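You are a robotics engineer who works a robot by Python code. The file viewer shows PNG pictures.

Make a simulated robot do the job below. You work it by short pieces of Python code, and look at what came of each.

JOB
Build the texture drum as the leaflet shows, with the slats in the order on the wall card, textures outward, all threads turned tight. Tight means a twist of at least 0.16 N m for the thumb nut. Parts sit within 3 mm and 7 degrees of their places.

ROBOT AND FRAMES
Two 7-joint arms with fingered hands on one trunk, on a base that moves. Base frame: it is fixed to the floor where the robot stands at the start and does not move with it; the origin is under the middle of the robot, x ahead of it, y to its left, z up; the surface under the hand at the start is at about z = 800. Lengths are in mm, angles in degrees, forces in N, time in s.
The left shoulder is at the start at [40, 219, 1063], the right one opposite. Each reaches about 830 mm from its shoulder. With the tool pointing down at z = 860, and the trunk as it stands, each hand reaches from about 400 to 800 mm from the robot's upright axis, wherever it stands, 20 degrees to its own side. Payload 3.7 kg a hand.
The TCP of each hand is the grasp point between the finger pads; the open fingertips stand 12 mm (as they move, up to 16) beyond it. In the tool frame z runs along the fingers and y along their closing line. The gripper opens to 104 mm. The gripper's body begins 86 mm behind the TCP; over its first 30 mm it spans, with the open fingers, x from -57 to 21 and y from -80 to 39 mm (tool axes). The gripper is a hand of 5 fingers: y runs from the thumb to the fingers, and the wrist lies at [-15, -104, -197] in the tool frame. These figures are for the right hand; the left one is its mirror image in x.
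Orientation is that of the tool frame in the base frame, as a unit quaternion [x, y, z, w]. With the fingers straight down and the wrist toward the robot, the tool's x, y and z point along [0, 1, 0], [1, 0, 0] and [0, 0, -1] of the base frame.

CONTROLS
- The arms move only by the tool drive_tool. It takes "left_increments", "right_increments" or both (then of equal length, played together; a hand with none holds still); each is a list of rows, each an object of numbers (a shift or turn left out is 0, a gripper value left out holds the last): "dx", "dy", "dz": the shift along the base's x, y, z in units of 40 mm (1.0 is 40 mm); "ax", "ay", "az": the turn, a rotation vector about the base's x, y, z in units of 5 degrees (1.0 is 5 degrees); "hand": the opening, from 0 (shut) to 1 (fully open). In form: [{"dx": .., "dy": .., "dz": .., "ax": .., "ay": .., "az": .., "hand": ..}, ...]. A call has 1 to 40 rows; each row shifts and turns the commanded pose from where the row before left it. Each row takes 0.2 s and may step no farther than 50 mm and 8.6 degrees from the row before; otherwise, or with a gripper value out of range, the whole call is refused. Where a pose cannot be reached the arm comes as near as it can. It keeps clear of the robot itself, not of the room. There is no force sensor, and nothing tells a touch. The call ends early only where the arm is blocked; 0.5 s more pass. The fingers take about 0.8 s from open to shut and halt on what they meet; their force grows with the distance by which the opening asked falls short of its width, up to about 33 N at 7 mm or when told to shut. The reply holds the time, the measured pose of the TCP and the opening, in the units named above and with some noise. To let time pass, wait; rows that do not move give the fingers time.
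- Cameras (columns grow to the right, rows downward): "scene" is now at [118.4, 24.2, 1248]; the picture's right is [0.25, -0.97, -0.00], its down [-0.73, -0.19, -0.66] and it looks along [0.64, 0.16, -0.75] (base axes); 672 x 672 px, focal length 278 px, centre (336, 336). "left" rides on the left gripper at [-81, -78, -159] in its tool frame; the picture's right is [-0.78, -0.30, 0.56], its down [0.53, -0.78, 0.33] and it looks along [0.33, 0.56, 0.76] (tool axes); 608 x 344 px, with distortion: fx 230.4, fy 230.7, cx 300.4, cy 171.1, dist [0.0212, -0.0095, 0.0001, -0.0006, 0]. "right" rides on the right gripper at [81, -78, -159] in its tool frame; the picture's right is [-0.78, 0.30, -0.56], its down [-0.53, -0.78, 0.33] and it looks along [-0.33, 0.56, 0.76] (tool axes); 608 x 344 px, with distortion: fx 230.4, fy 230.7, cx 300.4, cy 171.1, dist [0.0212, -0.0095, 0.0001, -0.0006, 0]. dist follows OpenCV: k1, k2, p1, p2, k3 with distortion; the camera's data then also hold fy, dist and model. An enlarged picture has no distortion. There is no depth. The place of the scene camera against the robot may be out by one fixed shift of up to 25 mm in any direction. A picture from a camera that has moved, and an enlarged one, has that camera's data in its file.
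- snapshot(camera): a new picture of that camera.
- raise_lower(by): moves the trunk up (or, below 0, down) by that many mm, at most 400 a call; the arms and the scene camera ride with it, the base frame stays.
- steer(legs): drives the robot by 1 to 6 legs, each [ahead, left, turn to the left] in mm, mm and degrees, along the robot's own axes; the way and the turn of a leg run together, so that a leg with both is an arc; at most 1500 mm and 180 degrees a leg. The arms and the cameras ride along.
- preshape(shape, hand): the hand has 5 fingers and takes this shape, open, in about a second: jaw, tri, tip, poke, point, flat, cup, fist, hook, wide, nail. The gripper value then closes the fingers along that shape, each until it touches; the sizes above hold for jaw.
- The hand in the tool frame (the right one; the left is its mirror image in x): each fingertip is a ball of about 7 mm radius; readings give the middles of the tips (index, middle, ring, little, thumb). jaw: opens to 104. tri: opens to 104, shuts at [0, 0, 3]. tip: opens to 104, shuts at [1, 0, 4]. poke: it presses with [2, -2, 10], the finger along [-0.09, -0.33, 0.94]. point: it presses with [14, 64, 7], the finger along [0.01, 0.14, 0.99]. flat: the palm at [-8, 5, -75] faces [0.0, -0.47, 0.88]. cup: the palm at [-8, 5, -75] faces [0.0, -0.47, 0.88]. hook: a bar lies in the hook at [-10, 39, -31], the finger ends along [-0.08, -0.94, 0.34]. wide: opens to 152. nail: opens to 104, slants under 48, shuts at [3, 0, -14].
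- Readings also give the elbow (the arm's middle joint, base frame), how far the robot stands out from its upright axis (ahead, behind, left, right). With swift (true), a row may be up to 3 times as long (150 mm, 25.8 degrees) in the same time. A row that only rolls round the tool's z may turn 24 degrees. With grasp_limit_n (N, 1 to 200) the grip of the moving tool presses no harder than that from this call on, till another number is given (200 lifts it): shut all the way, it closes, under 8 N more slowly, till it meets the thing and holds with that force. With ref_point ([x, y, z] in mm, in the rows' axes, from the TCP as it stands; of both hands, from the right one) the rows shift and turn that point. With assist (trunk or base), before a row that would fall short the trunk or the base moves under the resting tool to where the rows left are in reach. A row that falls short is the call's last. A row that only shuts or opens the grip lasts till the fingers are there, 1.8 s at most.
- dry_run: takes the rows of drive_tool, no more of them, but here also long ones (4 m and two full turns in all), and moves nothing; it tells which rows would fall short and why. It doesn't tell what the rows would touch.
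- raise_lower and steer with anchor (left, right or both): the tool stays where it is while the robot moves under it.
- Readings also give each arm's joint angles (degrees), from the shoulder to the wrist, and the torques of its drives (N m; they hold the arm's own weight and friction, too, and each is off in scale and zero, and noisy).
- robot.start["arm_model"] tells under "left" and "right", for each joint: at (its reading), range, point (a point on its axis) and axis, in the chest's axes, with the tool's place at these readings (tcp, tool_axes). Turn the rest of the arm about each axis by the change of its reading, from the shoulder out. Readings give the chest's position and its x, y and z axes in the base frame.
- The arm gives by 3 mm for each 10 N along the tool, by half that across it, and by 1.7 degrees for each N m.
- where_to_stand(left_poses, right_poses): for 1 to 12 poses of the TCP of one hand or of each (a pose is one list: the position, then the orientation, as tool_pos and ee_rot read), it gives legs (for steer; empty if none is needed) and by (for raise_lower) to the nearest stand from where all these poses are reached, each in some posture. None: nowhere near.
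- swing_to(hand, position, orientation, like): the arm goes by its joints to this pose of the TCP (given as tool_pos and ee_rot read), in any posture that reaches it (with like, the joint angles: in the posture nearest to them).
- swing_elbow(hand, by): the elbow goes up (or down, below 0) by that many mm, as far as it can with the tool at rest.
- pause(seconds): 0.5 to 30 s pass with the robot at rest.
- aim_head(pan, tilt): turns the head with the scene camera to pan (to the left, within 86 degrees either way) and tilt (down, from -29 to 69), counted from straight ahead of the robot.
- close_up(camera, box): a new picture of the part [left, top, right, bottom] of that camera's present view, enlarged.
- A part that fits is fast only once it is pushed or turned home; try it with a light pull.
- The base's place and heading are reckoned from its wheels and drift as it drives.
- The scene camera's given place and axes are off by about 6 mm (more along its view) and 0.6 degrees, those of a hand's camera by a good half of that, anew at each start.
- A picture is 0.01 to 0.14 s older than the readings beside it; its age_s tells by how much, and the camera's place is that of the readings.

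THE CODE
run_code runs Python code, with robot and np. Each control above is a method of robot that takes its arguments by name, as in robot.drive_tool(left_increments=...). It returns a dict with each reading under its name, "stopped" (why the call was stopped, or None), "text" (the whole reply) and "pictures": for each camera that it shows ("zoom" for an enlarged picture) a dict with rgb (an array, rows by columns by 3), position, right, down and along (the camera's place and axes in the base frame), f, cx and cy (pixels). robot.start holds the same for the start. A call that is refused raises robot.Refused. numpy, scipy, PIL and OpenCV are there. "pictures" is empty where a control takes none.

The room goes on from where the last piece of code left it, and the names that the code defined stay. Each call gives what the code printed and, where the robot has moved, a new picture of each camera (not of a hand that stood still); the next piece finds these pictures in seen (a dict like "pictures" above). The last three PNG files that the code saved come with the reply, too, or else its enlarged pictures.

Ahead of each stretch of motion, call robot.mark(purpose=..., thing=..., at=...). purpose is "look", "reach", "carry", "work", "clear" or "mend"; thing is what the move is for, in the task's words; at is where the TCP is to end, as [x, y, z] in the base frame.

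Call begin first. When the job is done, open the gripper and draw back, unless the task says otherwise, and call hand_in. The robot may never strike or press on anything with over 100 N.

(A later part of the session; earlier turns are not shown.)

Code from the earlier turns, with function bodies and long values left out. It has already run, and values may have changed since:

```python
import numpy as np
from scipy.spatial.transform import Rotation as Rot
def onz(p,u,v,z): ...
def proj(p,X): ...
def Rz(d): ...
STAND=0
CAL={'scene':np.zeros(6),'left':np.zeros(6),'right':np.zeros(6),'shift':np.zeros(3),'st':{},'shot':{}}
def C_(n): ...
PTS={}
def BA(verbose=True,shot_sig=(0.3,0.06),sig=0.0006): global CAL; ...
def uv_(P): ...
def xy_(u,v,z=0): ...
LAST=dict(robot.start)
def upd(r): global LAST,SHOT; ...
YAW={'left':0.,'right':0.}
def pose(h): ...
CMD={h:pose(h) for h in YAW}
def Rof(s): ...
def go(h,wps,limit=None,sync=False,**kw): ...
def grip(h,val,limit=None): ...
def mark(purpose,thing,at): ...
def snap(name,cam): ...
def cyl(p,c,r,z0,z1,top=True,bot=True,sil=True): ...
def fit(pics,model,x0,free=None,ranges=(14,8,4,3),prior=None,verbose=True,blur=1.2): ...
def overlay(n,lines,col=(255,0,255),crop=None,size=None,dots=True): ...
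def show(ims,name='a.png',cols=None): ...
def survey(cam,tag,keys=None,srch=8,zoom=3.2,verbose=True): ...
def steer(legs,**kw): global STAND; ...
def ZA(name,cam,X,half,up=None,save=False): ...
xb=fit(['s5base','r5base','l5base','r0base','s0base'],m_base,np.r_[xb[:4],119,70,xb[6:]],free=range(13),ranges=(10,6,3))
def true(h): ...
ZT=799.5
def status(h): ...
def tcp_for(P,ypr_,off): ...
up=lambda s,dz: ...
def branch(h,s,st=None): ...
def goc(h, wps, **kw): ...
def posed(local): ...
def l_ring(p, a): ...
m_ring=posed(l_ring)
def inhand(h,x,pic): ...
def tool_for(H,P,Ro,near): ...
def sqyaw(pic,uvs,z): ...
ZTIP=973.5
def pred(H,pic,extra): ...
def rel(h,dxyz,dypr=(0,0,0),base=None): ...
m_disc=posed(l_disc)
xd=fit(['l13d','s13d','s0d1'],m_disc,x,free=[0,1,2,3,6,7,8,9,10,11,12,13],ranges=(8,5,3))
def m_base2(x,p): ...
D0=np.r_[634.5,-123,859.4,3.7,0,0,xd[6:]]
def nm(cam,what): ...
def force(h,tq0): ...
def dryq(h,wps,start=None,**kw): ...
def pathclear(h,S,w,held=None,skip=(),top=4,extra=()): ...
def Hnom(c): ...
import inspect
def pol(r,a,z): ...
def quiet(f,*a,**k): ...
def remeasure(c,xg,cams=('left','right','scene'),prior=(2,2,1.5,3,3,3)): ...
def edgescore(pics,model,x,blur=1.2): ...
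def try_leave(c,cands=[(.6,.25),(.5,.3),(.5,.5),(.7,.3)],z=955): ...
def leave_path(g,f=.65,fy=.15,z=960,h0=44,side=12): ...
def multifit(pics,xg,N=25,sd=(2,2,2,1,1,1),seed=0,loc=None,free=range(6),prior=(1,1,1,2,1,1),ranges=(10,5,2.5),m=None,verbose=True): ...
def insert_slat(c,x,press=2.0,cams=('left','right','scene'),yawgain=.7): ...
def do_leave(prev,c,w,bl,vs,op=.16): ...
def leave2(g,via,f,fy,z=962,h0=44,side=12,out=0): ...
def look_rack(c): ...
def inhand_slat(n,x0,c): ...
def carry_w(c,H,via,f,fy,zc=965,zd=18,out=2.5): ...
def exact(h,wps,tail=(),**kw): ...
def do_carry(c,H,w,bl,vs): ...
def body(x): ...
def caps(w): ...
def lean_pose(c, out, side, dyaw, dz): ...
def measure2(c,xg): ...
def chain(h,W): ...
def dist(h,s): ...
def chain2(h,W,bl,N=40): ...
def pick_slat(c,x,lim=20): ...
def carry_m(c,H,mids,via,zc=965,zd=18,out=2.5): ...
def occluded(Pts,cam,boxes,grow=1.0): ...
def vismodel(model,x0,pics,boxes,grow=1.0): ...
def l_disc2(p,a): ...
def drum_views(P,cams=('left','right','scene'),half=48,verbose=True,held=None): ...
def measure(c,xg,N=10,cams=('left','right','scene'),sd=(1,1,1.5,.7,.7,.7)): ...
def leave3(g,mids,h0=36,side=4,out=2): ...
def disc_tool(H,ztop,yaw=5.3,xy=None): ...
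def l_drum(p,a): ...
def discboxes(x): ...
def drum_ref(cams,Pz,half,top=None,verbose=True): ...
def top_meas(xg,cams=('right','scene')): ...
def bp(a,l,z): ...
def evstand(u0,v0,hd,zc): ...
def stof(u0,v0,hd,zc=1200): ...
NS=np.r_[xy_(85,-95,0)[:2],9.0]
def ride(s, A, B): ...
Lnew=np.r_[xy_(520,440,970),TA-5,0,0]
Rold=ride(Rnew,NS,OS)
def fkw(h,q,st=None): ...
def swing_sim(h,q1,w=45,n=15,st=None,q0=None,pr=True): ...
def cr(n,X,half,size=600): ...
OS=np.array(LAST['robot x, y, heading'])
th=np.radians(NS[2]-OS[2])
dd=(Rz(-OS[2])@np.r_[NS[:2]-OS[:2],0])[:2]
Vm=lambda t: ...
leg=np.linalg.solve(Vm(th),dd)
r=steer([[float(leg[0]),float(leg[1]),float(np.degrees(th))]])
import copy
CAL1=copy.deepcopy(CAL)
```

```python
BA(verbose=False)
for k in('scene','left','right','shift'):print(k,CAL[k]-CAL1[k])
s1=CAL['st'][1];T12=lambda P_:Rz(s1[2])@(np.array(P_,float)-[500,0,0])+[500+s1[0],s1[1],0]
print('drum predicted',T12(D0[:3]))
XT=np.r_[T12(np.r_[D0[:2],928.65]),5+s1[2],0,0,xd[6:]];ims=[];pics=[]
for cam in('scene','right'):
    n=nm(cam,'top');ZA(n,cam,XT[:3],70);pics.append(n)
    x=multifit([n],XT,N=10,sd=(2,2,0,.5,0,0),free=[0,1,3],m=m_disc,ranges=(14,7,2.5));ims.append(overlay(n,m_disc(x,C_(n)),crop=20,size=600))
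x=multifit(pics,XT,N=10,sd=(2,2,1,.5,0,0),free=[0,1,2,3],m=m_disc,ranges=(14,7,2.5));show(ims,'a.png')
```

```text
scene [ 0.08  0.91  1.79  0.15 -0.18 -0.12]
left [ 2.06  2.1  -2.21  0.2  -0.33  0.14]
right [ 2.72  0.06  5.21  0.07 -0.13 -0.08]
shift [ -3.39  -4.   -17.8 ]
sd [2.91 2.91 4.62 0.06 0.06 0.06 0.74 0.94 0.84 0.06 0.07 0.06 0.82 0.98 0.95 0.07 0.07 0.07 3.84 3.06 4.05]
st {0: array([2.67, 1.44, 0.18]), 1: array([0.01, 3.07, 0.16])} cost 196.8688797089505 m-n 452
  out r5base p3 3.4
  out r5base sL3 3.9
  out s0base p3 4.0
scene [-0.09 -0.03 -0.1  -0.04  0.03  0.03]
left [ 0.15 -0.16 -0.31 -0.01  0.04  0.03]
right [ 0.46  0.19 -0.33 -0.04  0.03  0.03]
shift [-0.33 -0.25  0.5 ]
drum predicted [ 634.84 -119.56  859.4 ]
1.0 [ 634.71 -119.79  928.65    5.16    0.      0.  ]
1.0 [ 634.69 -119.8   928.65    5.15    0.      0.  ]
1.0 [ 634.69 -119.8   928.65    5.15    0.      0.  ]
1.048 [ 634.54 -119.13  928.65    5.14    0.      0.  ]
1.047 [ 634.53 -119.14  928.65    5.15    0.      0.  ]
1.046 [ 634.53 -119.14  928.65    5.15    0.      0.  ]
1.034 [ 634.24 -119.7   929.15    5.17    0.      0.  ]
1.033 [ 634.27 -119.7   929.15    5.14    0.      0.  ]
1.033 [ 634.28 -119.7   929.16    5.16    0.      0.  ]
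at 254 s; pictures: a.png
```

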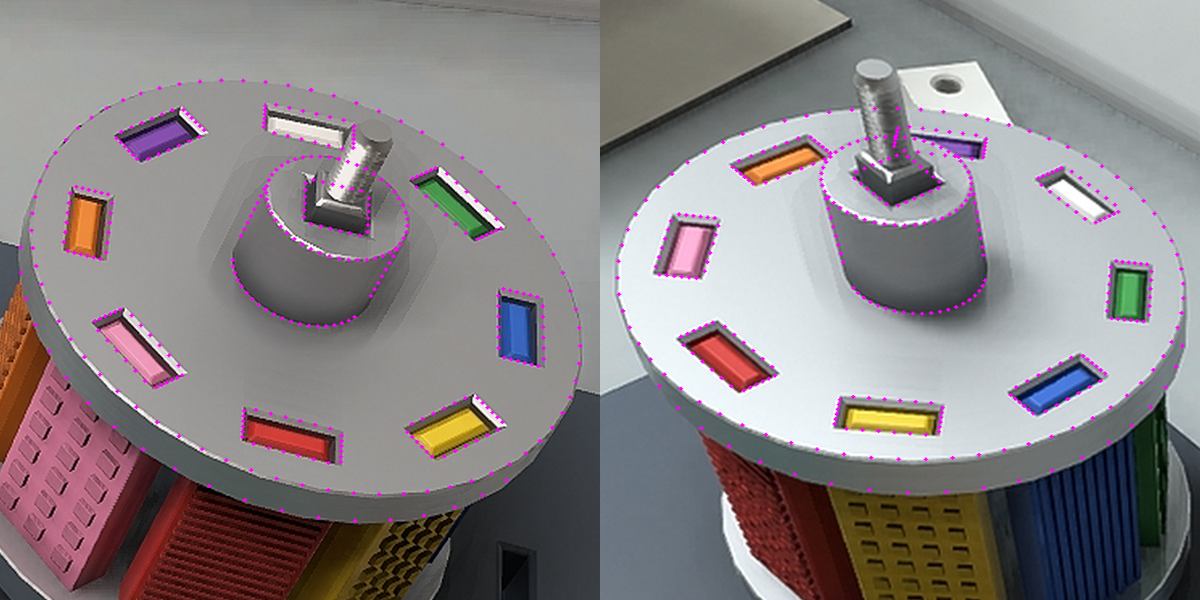

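```python
D0[:2]=[634.6,-119.6];D0[3]=5.15;BY=4.36;SHAFT=np.array(D0[:2]);xb[:2]=D0[:2];xb[3]=BY
XT=np.r_[D0[:2],928.7,5.15,0,0,xd[6:]]
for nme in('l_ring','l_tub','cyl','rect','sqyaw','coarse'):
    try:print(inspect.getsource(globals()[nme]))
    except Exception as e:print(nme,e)
Wp=T12(xy_(683,437,806));Kp=T12(xy_(616,409,812))
ZA('Lw2','left',Wp,35);ZA('Sw2','scene',Wp,35);ZA('Lk2','left',Kp,30);ZA('Sk2','scene',Kp,30)
show([cr('Lw2',Wp,35),cr('Sw2',Wp,35),cr('Lk2',Kp,30),cr('Sk2',Kp,30)],'a.png',cols=2)
```

```text
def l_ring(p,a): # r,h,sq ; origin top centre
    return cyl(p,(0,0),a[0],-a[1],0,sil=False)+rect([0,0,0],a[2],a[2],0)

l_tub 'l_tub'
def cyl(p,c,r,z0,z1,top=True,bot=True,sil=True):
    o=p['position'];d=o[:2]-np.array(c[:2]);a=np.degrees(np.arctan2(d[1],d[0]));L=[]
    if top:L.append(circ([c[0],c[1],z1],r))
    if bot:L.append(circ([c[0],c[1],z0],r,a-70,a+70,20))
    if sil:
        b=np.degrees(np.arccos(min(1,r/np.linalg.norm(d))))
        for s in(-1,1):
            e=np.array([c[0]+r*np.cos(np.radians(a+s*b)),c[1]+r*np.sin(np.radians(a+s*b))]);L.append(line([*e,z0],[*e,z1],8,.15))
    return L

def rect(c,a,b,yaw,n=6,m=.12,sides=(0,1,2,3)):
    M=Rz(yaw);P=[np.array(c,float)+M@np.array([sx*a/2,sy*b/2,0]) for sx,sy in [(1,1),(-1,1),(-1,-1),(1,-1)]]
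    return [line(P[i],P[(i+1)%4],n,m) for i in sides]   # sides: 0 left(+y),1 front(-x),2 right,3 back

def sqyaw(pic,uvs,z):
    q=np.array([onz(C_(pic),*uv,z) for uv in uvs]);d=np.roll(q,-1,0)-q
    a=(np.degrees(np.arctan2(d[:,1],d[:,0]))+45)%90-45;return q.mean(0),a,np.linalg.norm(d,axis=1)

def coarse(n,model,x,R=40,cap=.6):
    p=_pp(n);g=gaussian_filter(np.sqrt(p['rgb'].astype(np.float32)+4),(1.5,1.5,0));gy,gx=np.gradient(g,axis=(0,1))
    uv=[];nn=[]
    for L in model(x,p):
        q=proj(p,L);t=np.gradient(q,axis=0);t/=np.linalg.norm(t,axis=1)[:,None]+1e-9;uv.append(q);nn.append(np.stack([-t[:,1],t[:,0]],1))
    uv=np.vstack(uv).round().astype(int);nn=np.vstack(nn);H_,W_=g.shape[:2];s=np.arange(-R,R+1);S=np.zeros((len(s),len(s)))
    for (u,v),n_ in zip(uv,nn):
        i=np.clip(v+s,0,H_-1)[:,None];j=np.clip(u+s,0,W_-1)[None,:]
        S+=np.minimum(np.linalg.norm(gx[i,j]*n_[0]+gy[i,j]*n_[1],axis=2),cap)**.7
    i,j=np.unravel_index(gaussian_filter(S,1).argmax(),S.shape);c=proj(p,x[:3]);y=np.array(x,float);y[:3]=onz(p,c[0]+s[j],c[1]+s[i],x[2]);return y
at 254 s; pictures: a.png
```

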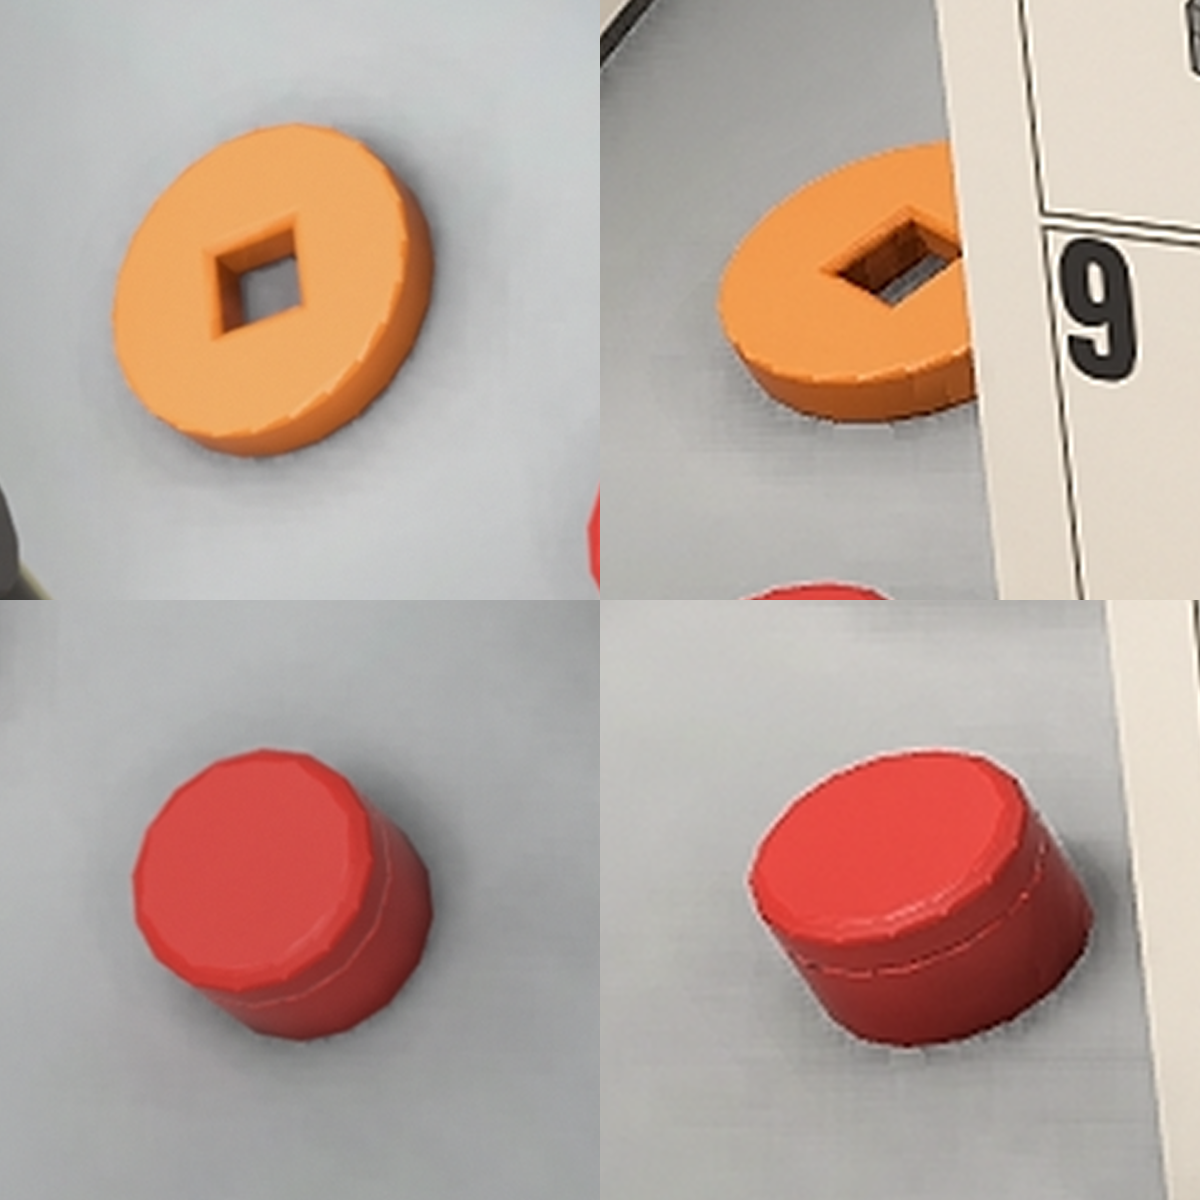

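```python
def ci(n,X,half,uv,size=600):
    p=C_(n);q=proj(p,X);r=half*p['f']/((np.array(X)-p['position'])@p['along']);return q-r+np.array(uv,float)*2*r/size
cw,aw,lw=sqyaw('Lw2',[ci('Lw2',Wp,35,u) for u in[(203,252),(298,212),(308,308),(214,342)]],806.5);print(cw,aw,lw)
def ontable(loc):
    m=posed(loc)
    def mm(x,p):
        y=np.array(x,float).copy();y[2]=ZT+y[7];return m(y,p)
    return mm
xw=np.r_[cw,np.mean(aw),0,0,19,7,12.3];mw=ontable(l_ring)
xw=fit(['Lw2'],mw,xw,free=[0,1,3,6,7,8],ranges=(14,8,4,2.5));xw[2]=ZT+xw[7]
xs_=fit(['Sw2'],mw,xw,free=[0,1],ranges=(14,8,4,2.5))
def l_knob(p,a):return cyl(p,(0,0),a[0],-a[1],0,sil=True)
ck=onz(C_('Lk2'),*ci('Lk2',Kp,30,(253,270)),816);xk=np.r_[ck,0,0,0,12,16];mk=ontable(l_knob)
xk=fit(['Lk2'],mk,xk,free=[0,1,6,7],ranges=(14,8,4,2.5));xk[2]=ZT+xk[7]
xk2=fit(['Sk2'],mk,xk,free=[0,1,6,7],ranges=(14,8,4,2.5))
show([overlay('Lw2',mw(xw,C_('Lw2')),crop=30),overlay('Sw2',mw(xs_,C_('Sw2')),crop=30),overlay('Lk2',mk(xk,C_('Lk2')),crop=30),overlay('Sk2',mk(xk2,C_('Sk2')),crop=30)],'a.png',cols=2);print(uv_(xw[:3]),uv_(xk[:3]))
```

```text
[549.25 607.72 806.5 ] [-4.99 -7.01 -7.41 -5.24] [13.16 13.04 12.77 12.49]
fit [549.28 607.72 806.5   -6.42   0.     0.    19.96   6.9   10.9 ] n 92 med 0.38 in 1.0
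fit [548.82 607.43 806.4   -6.42   0.     0.    19.96   6.9   10.9 ] n 76 med 0.24 in 0.99
fit [490.31 561.35 816.     0.     0.     0.    12.74  16.23] n 84 med 0.44 in 0.96
fit [489.93 561.23 815.73   0.     0.     0.    12.76  16.2 ] n 84 med 0.25 in 0.98
[688.63 443.65 806.4 ] [619.61 414.24 815.73]
at 254 s; pictures: a.png
```

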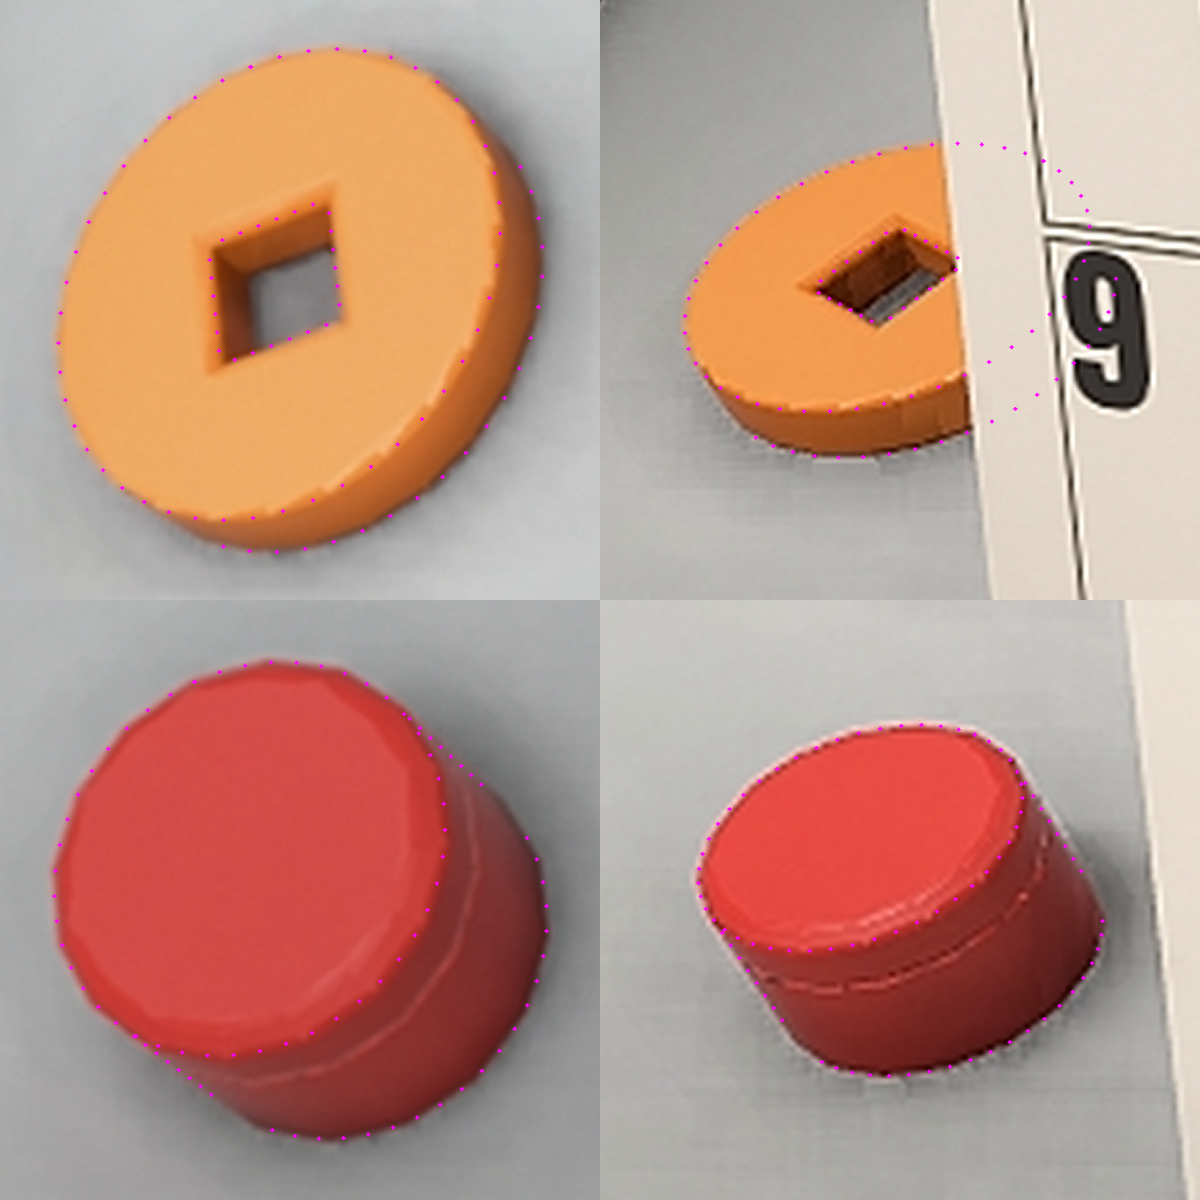

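```python
xw[:2]=[549.1,607.6]
for yw in(-10,0,10,20,28):
    g=np.r_[xw[:2],795,yw,0,0];print(yw,'pick',branch('left',g),pathclear('left',np.array([g,g]),48,skip=('table',),top=2))
    for d_ in(10.8,-79.2):print('    place',round(yw+d_),branch('left',np.r_[D0[:2],948,yw+d_,0,0]))
```

```text
-10 pick d 630 none | none [(42.5, 'leaflet3', 16, 0.0), (60.7, 'leaflet', 18, 0.0)]
    place 1 d 494 m 21 [  83   -2  -92   80 -133   78 -101] | m 21 [ 83  -2 -92  80  47 -78  79]
    place -89 d 564 m 22 [ 85  -1 -92  53 -64  60 127] | m 22 [ 85  -1 -92  53 116 -60 -53]
0 pick d 614 none | none [(45.6, 'leaflet', 18, 0.0), (50.2, 'leaflet3', 16, 0.0)]
    place 11 d 503 m 18 [  83   -5  -91   77 -134   85  -93] | m 18 [ 83  -5 -91  77  46 -85  87]
    place -79 d 546 m 26 [ 83   3 -89  61 -75  56 143] | m 26 [ 83   3 -89  61 105 -56 -37]
10 pick d 599 m 28 [  44   47  -16   30 -111   51  137] | m 28 [ 44  47 -16  30  69 -51 -43] [(31.0, 'leaflet', 18, 0.0), (58.0, 'leaflet3', 16, 0.0)]
    place 21 d 515 m 14 [  82   -9  -91   73 -134   90  -86] | m 14 [ 82  -9 -91  73  46 -90  94]
    place -69 d 530 m 23 [ 101    0 -121   67  -45   33  147] | m 28 [ 83   5 -90  67  96 -51 -20]
20 pick d 587 m 34 [ 71  22 111  40 130  52 105] | m 38 [ 38  47 -12  40  58 -49 -23] [(17.4, 'leaflet', 18, 0.0), (60.8, 'wall', 2, 0.0)]
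    place 31 d 530 m 10 [  82  -13  -90   67 -134   96  -79] | m 10 [ 82 -13 -90  67  46 -96 101]
    place -59 d 515 m 13 [ 110   -5 -134   73  -35   22  156] | m 29 [ 84   6 -92  73  86 -49  -2]
28 pick d 579 m 34 [ 72  19 110  45 130  48 111] | m 43 [ 35  47 -11  45  49 -48  -8] [(6.3, 'leaflet', 18, 0.0), (61.5, 'wall', 2, 0.0)]
    place 39 d 543 none | none
    place -51 d 505 m  9 [  47  -14  -32   76 -152   87  163] | m 29 [ 81   6 -88  76  74 -52  12]
at 254 s; pictures: none, as the robot has not moved
```

```python
nl=nm('left','full');snap(nl,'left');print('leaflet corner',uv_(onz(C_(nl),388,168,ZT)))
g=np.r_[xw[:2],797,14,0,0]
mark('reach','orange washer',g)
upd(robot.preshape(shape='nail',hand='left'));print(LAST['left_fingertips'],LAST['left_width'])
CMD['left']=pose('left')
W=[np.r_[xy_(660,446,905),12,0,0],up(g,48)];kw=dict(blend=[50],vs=[36,22],w=8,hand=.465)
ok,t,S=exact('left',W,[{'dz':-.25}]*5,**kw);print(t,len(S),pathclear('left',S,80,skip=('table',),top=3))
if ok:
    go('left',W,**kw);print(LAST['left_fingertips'])
    ZA('Lw3','left',xw[:3]+[0,0,15],60);ZA('Sw3','scene',xw[:3]+[0,0,25],55)
    show([cr('Lw3',xw[:3]+[0,0,15],62,800),cr('Sw3',xw[:3]+[0,0,25],55,800)],'a.png')
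```

```text
leaflet corner [584.74 365.3  799.5 ]
[[0.7, 58.0, 2.2], [8.8, -4.6, -41.9], [24.6, -6.7, -56.7], [37.1, -8.9, -61.7], [0.1, -58.8, 1.8]] 89.7
every row is in reach 10 [(47.9, 'wall', 1, 9.0), (50.6, 'leaflet', 18, 9.0), (60.4, 'leaflet3', 15, 7.1)]
left true [548.92 607.11 846.63  13.98   0.1   -0.28] err [-0.18 -0.49  1.63 -0.02  0.1  -0.28] w 48.7 q [ 44.  58. -35.  46.  79. -49. -23.] elb [ 203.  431. 1085.] t 257.7
[[-1.5, 31.0, -13.2], [9.0, -3.8, -47.1], [24.9, -7.1, -54.9], [36.0, -7.9, -61.9], [-0.1, -31.8, -14.4]]
at 258 s; pictures: scene, left, a.png
```

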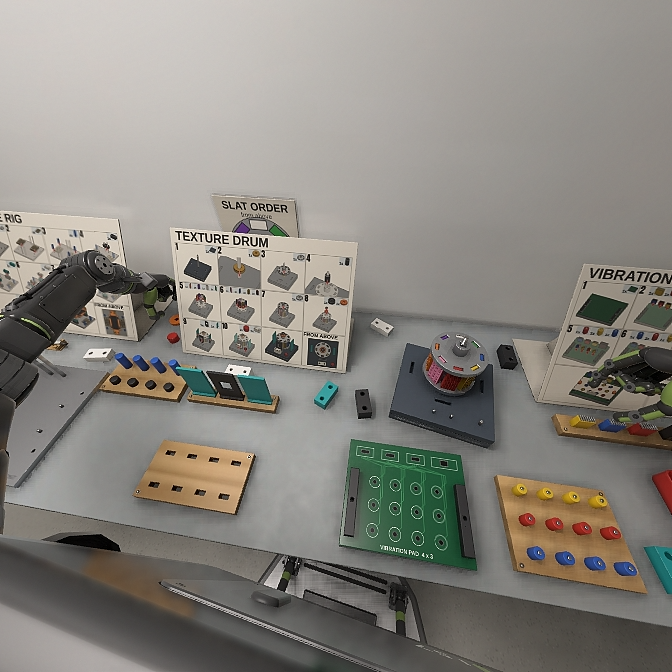

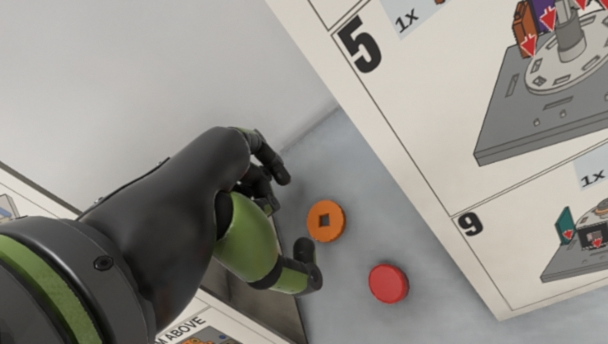

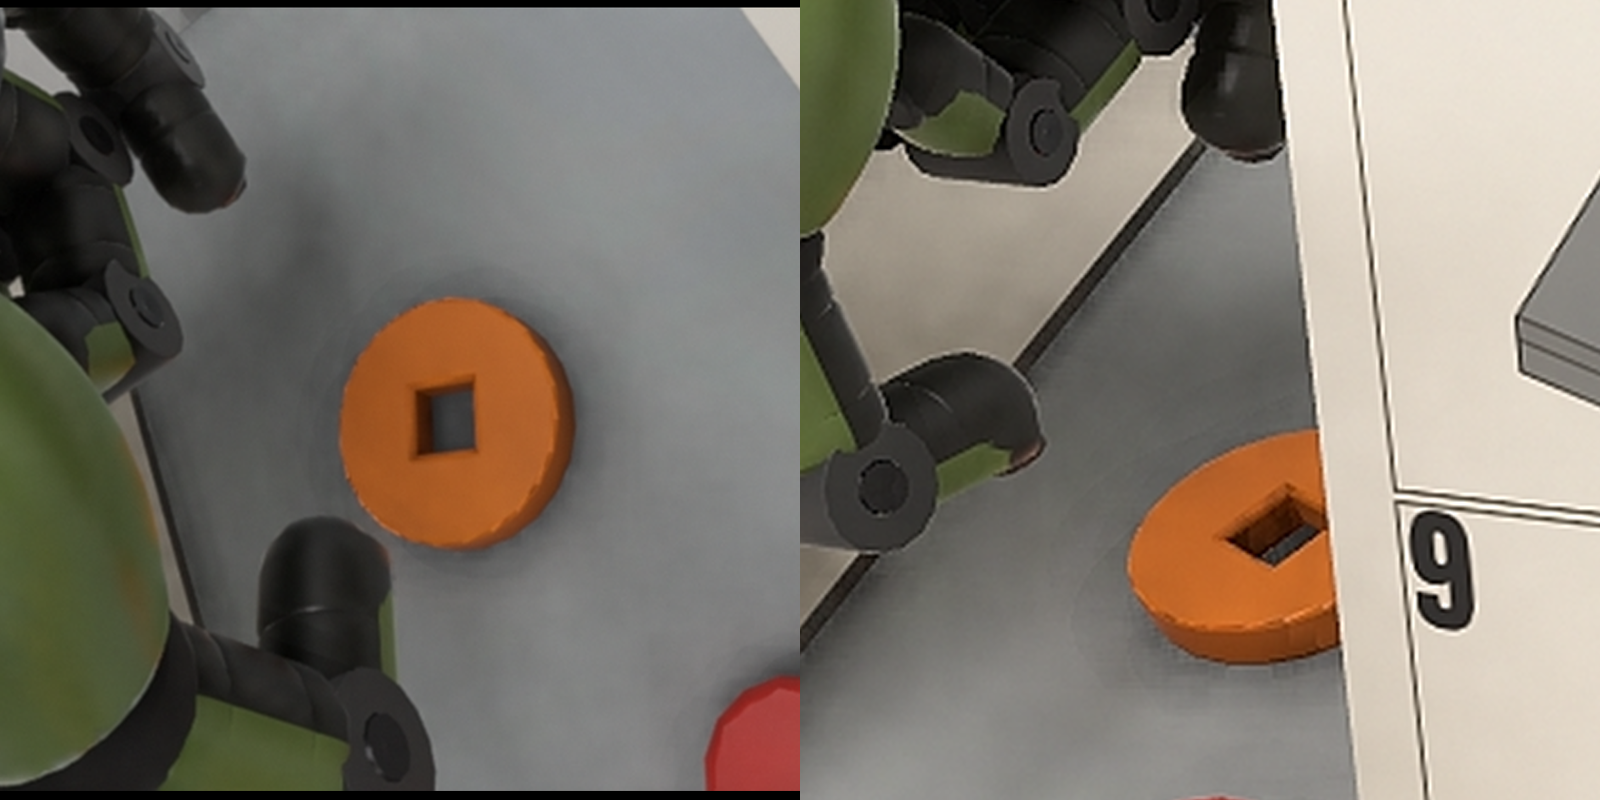

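```python
xw[8]=10.9
x=multifit(['Lw3'],xw,N=8,sd=(1.5,1.5,1,.5,0,0),free=[0,1,2,3],m=m_ring,prior=(3,3,3,3,1,1),ranges=(14,7,2.5))
show([overlay('Lw3',m_ring(x,C_('Lw3')),crop=40)],'a.png');print(true('left'),x[:4]-xw[:4])
print(dryq('left',[np.r_[x[:2],790,14,0,0]],v=8)[1])
```

```text
1.18 [548.87 607.77 807.27  -6.85   0.     0.  ]
1.18 [548.91 607.81 807.15  -6.88   0.     0.  ]
1.18 [548.87 607.79 807.25  -6.88   0.     0.  ]
[548.92 607.11 846.63  13.98   0.1   -0.28] [-0.23  0.17  0.88 -0.43]
every row is in reach
at 258 s; pictures: scene, a.png
```

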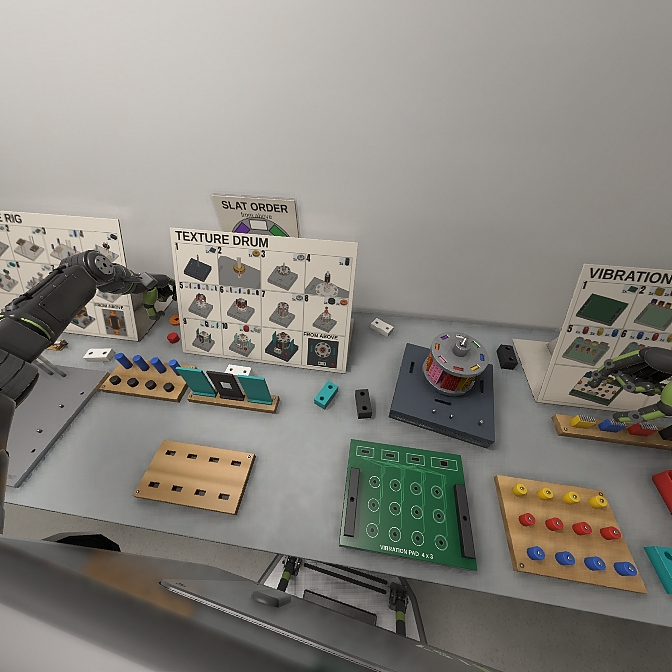

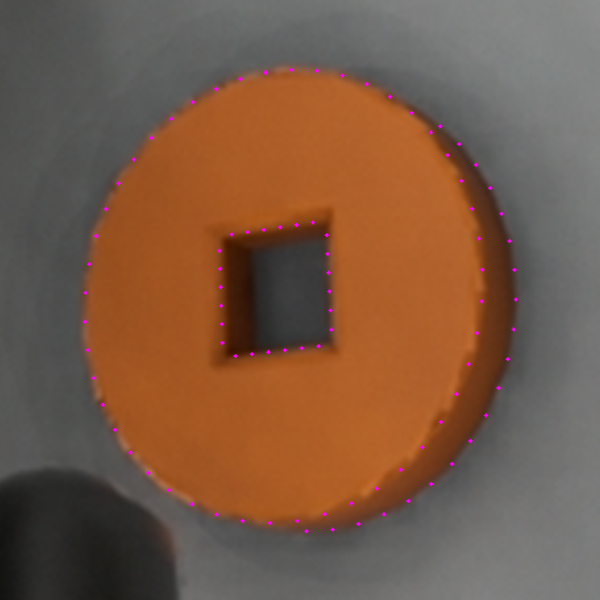

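```python
xw[:4]=x[:4];g=tcp_for(np.r_[xw[:2],800.3+8.3],(14,0,0),(-.9,-.4,-13.8));print(g)
goc('left',[up(g,14),up(g,3)],v=14,vs=[14,6],blend=3)
ZA('Lw4','left',xw[:3]+[0,0,2],45);ZA('Sw4','scene',xw[:3]+[0,0,5],45)
x=multifit(['Lw4'],xw,N=8,sd=(1,1,1,.5,0,0),free=[0,1,2,3],m=m_ring,prior=(3,3,3,3,1,1),ranges=(14,7,2.5));print(inhand('left',x,'Lw4')[0],LAST['left_fingertips'])
show([cr('Lw4',xw[:3]+[0,0,2],48,800),cr('Sw4',xw[:3]+[0,0,5],45,800)],'a.png')
```

```text
[549.04 608.74 794.8   14.     0.     0.  ]
left true [548.41 608.13 795.44  14.07  -0.09   0.11] err [-0.81 -1.09 -0.73  0.05  0.01 -0.18] w 48.7 q [ 44.  52. -34.  35.  80. -44. -32.] elb [ 224.  413. 1065.] t 259.1
   miss [-0.63 -0.6  -2.36  0.07 -0.09  0.11]
1.079 [548.78 606.38 807.95  -7.37   0.     0.  ]
1.077 [548.77 606.39 808.    -7.22   0.     0.  ]
1.075 [548.79 606.42 807.97  -7.1    0.     0.  ]
[ -1.77  -0.08 -12.51] [[-1.5, 31.0, -13.2], [9.0, -3.8, -47.1], [24.9, -7.1, -54.9], [36.0, -7.9, -61.9], [-0.1, -31.8, -14.4]]
at 259 s; pictures: scene, left, a.png
```

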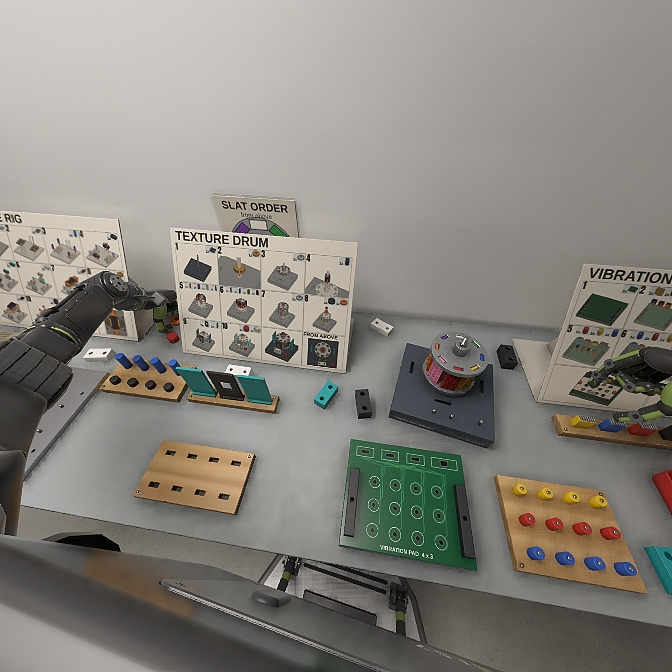

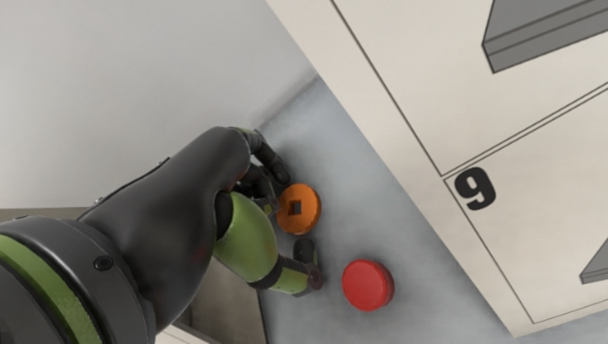

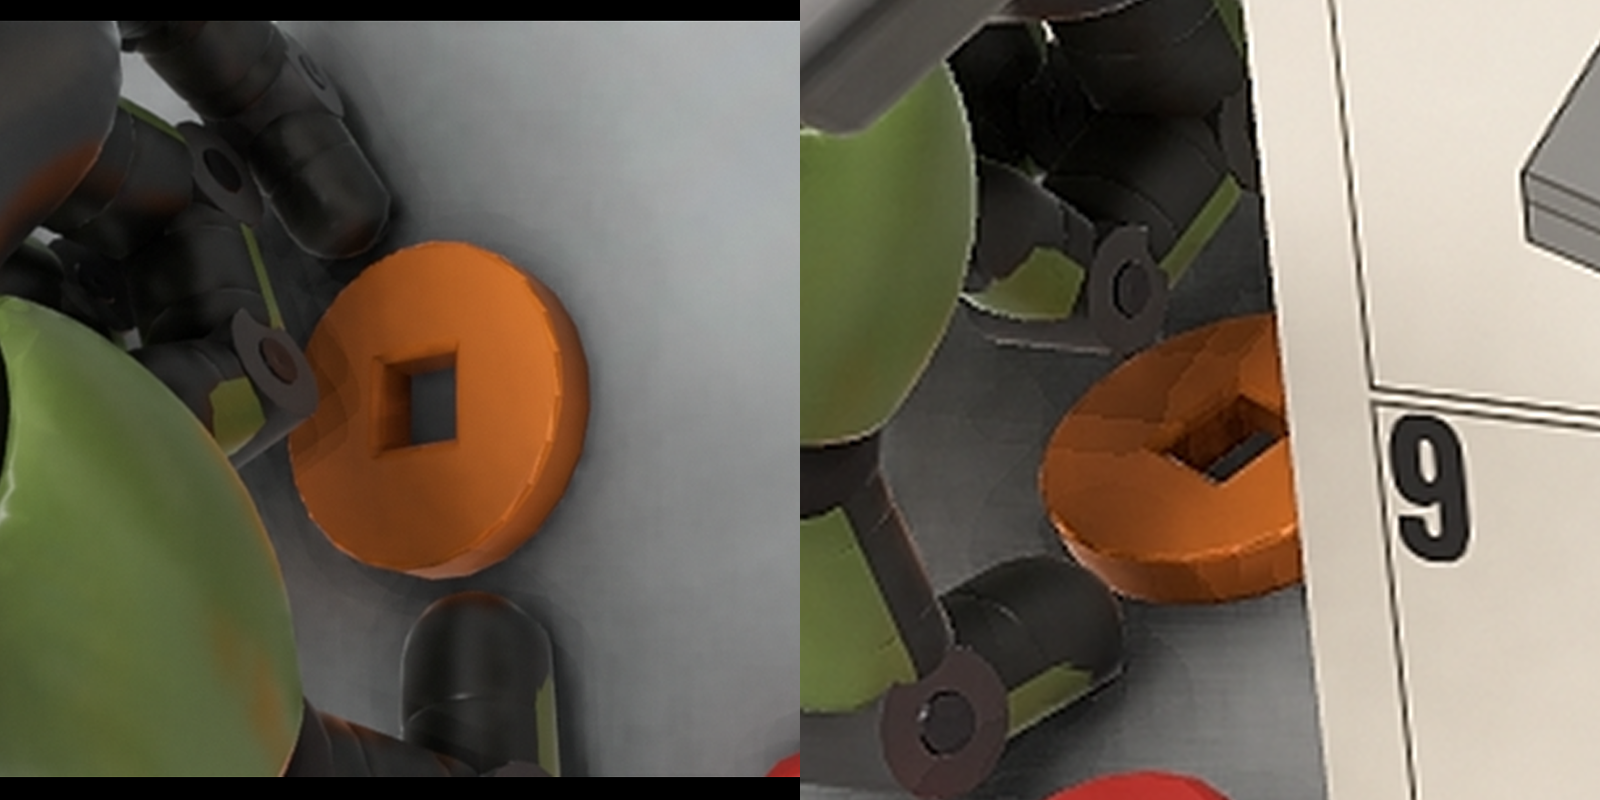

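```python
tq0=np.array(LAST['left_joint torques'])
d=Rof(CMD['left'])@[-.8,0,1.5]
go('left',[rel('left',d)],v=3);print('F',force('left',tq0))
grip('left',0,limit=5)
ZA('Lw5','left',xw[:3]+[0,0,2],45);ZA('Sw5','scene',xw[:3]+[0,0,5],45)
x=multifit(['Lw5'],x,N=16,sd=(1,1,1,1,2,2),m=m_ring,prior=(3,3,3,3,3,3),ranges=(14,7,2.5));HW=inhand('left',x,'Lw5');print(HW[0])
show([overlay('Lw5',m_ring(x,C_('Lw5')),crop=120,size=800),cr('Sw5',xw[:3]+[0,0,5],45,800)],'a.png')
```

```text
left true [548.72 606.03 794.1   14.04  -0.09   0.16] err [-0.69 -2.42 -0.56  0.02  0.01 -0.13] w 48.8 q [ 44.  52. -34.  35.  80. -44. -32.] elb [ 225.  412. 1065.] t 259.7
F [ 0.09 -0.17  0.16]
left true [548.69 606.2  793.97  14.06  -0.09   0.14] err [-0.72 -2.25 -0.69  0.04  0.01 -0.14] w 37.6 q [ 44.  52. -34.  35.  80. -44. -32.] elb [ 226.  413. 1063.] t 260.4
[[-2.2, 25.3, -13.1], [9.0, -3.8, -47.1], [24.9, -7.1, -54.9], [36.0, -7.9, -61.9], [-2.2, -27.3, -15.0]]
0.969 [548.17 604.66 807.42  -7.73   0.09   0.78]
0.968 [548.11 604.66 807.41  -7.18  -0.26   0.54]
0.966 [548.02 604.57 807.61  -7.12  -0.76   0.59]
[ -1.34  -0.9  -13.44]
at 260 s; pictures: scene, left, a.png
```

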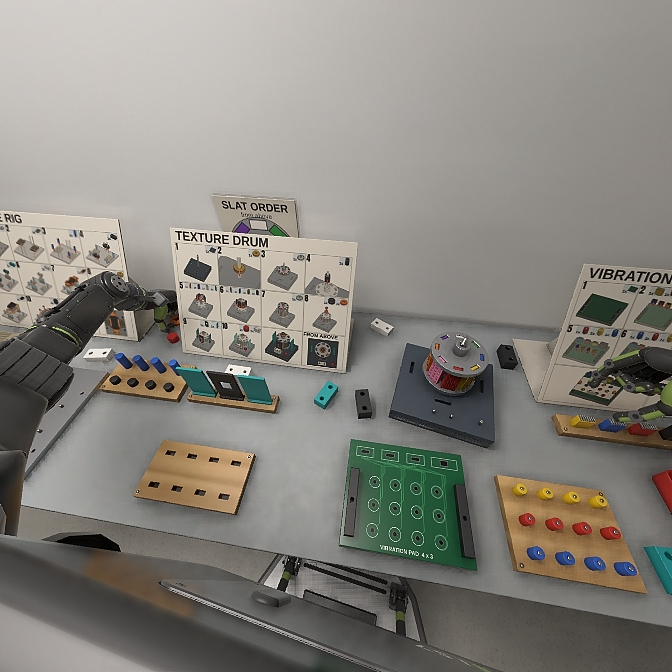

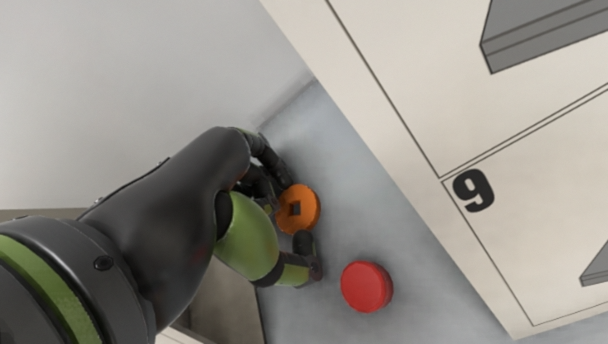

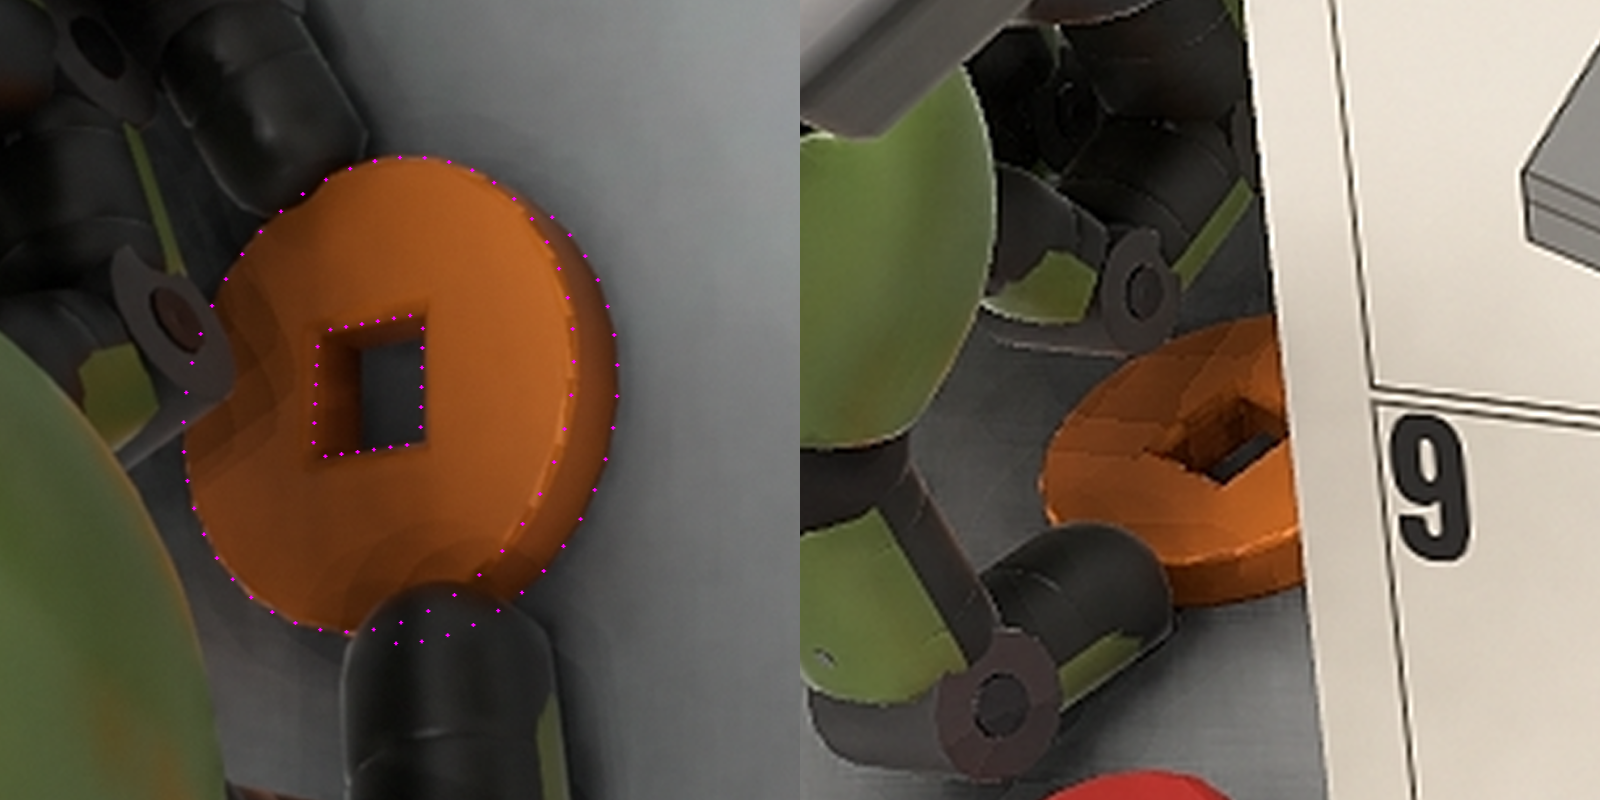

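```python
mark('carry','orange washer',np.r_[D0[:2],944])
go('left',[rel('left',[0,0,24])],v=8);print(LAST['left_fingertips'])
n=nm('left','t');snap(n,'left');x0=pred(HW,n,xw[6:])
ZA('Lw6','left',x0[:3],45);ZA('Sw6','scene',x0[:3],45)
x=multifit(['Lw6'],x0,N=16,sd=(1,1,1,1,2,2),m=m_ring,prior=(3,3,3,3,3,3),ranges=(14,7,2.5));print(inhand('left',x,'Lw6')[0])
show([overlay('Lw6',m_ring(x,C_('Lw6')),crop=120,size=800),cr('Sw6',x0[:3],45,800)],'a.png')
```

```text
left true [548.43 606.56 817.16  14.02  -0.02   0.2 ] err [-0.98 -1.89 -1.5  -0.    0.08 -0.09] w 34.6 q [ 43.  55. -34.  41.  79. -46. -27.] elb [ 214.  423. 1075.] t 261.5
[[-1.5, 23.7, -14.1], [8.8, -3.3, -56.5], [24.3, -6.7, -63.1], [36.5, -7.4, -69.5], [-2.0, -26.3, -14.8]]
0.916 [547.94 605.15 829.7   -4.31   0.9   -1.36]
0.913 [547.95 605.14 829.69  -4.65   1.04  -1.18]
0.911 [547.83 605.17 829.7   -4.51   0.58  -1.93]
[ -1.21  -0.82 -12.55]
at 261 s; pictures: scene, left, a.png
```

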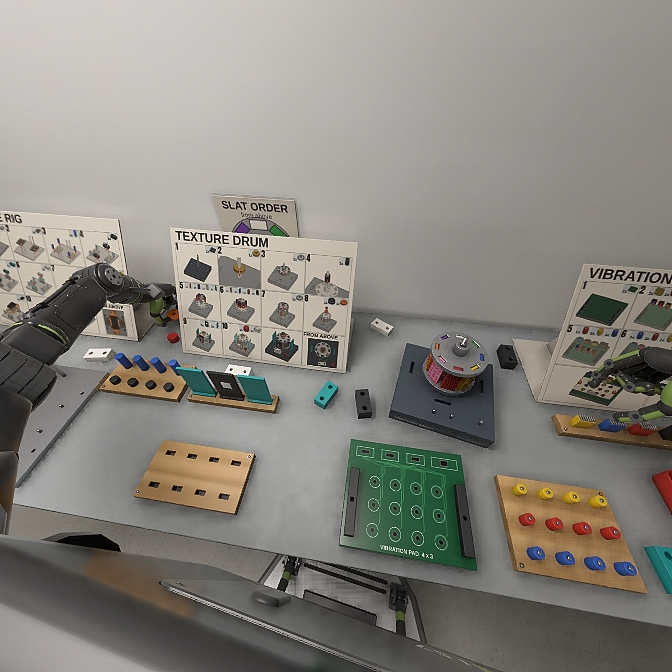

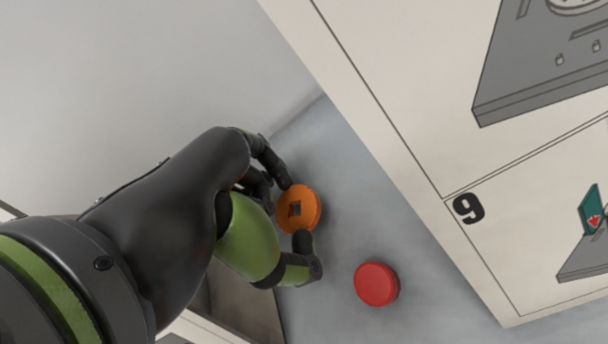

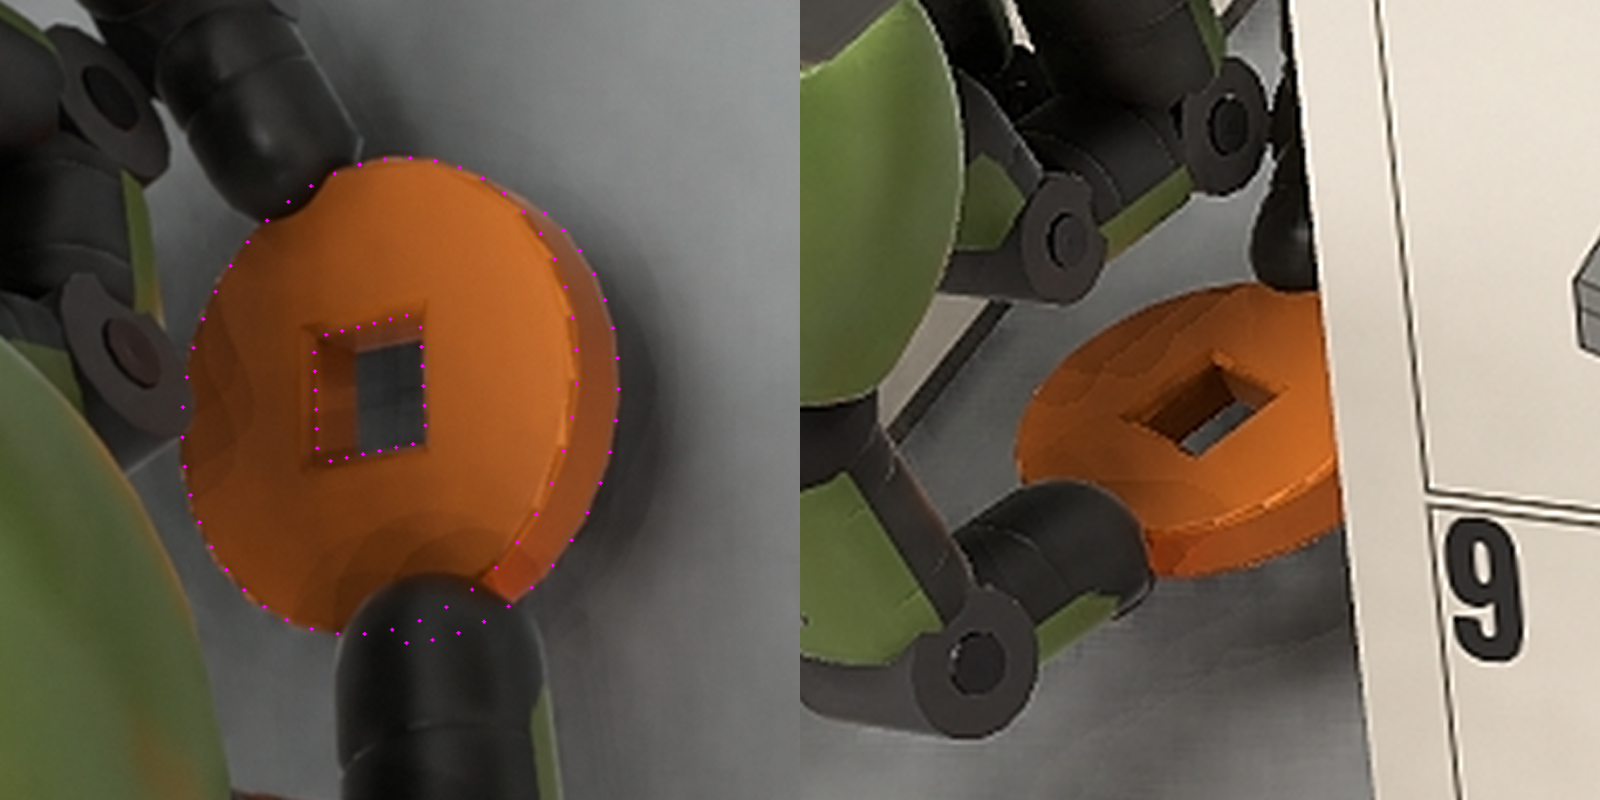

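```python
HW=inhand('left',x,'Lw6');xw6=x.copy()
show([cr('Lw6',x0[:3]+[0,0,10],45,800),cr('Sw6',x0[:3]+[0,0,10],45,800),cr('Lw4',xw[:3]+[0,0,10],45,800),cr('Sw4',xw[:3]+[0,0,10],45,800)],'a.png',cols=2)
def wash_tool(H,ztop,yaw=BY,xy=None): return tool_for(H,np.r_[D0[:2] if xy is None else xy,ztop],Rz(yaw-90),-65)
p=wash_tool(HW,ZTIP+7+8);print(p)
cur=CMD['left'];Wc=[up(cur,40),np.r_[xy_(530,440,955),8,0,0],np.r_[xy_(490,60,985),-25,0,0],up(p,14)+[-12,14,0,0,0,0],p];kwc=dict(blend=[25,80,90,15],vs=[16,36,42,42,10],w=7)
ok,t,S=exact('left',Wc,[{'dz':-.25}]*3,**kwc);print(t,len(S),pathclear('left',S,35,skip=('table',),top=5))
```

```text
[ 635.83 -119.61  975.93  -67.32   -1.55   -0.35]
every row is in reach 31 [(2.9, 'thread', 0, 27.7), (16.1, 'shaft', 0, 29.7), (36.4, 'leaflet', 18, 0.0), (39.2, 'orangeT', 6, 30.0), (40.6, 'blueT', 0, 30.0)]
at 261 s; pictures: scene, a.png
```

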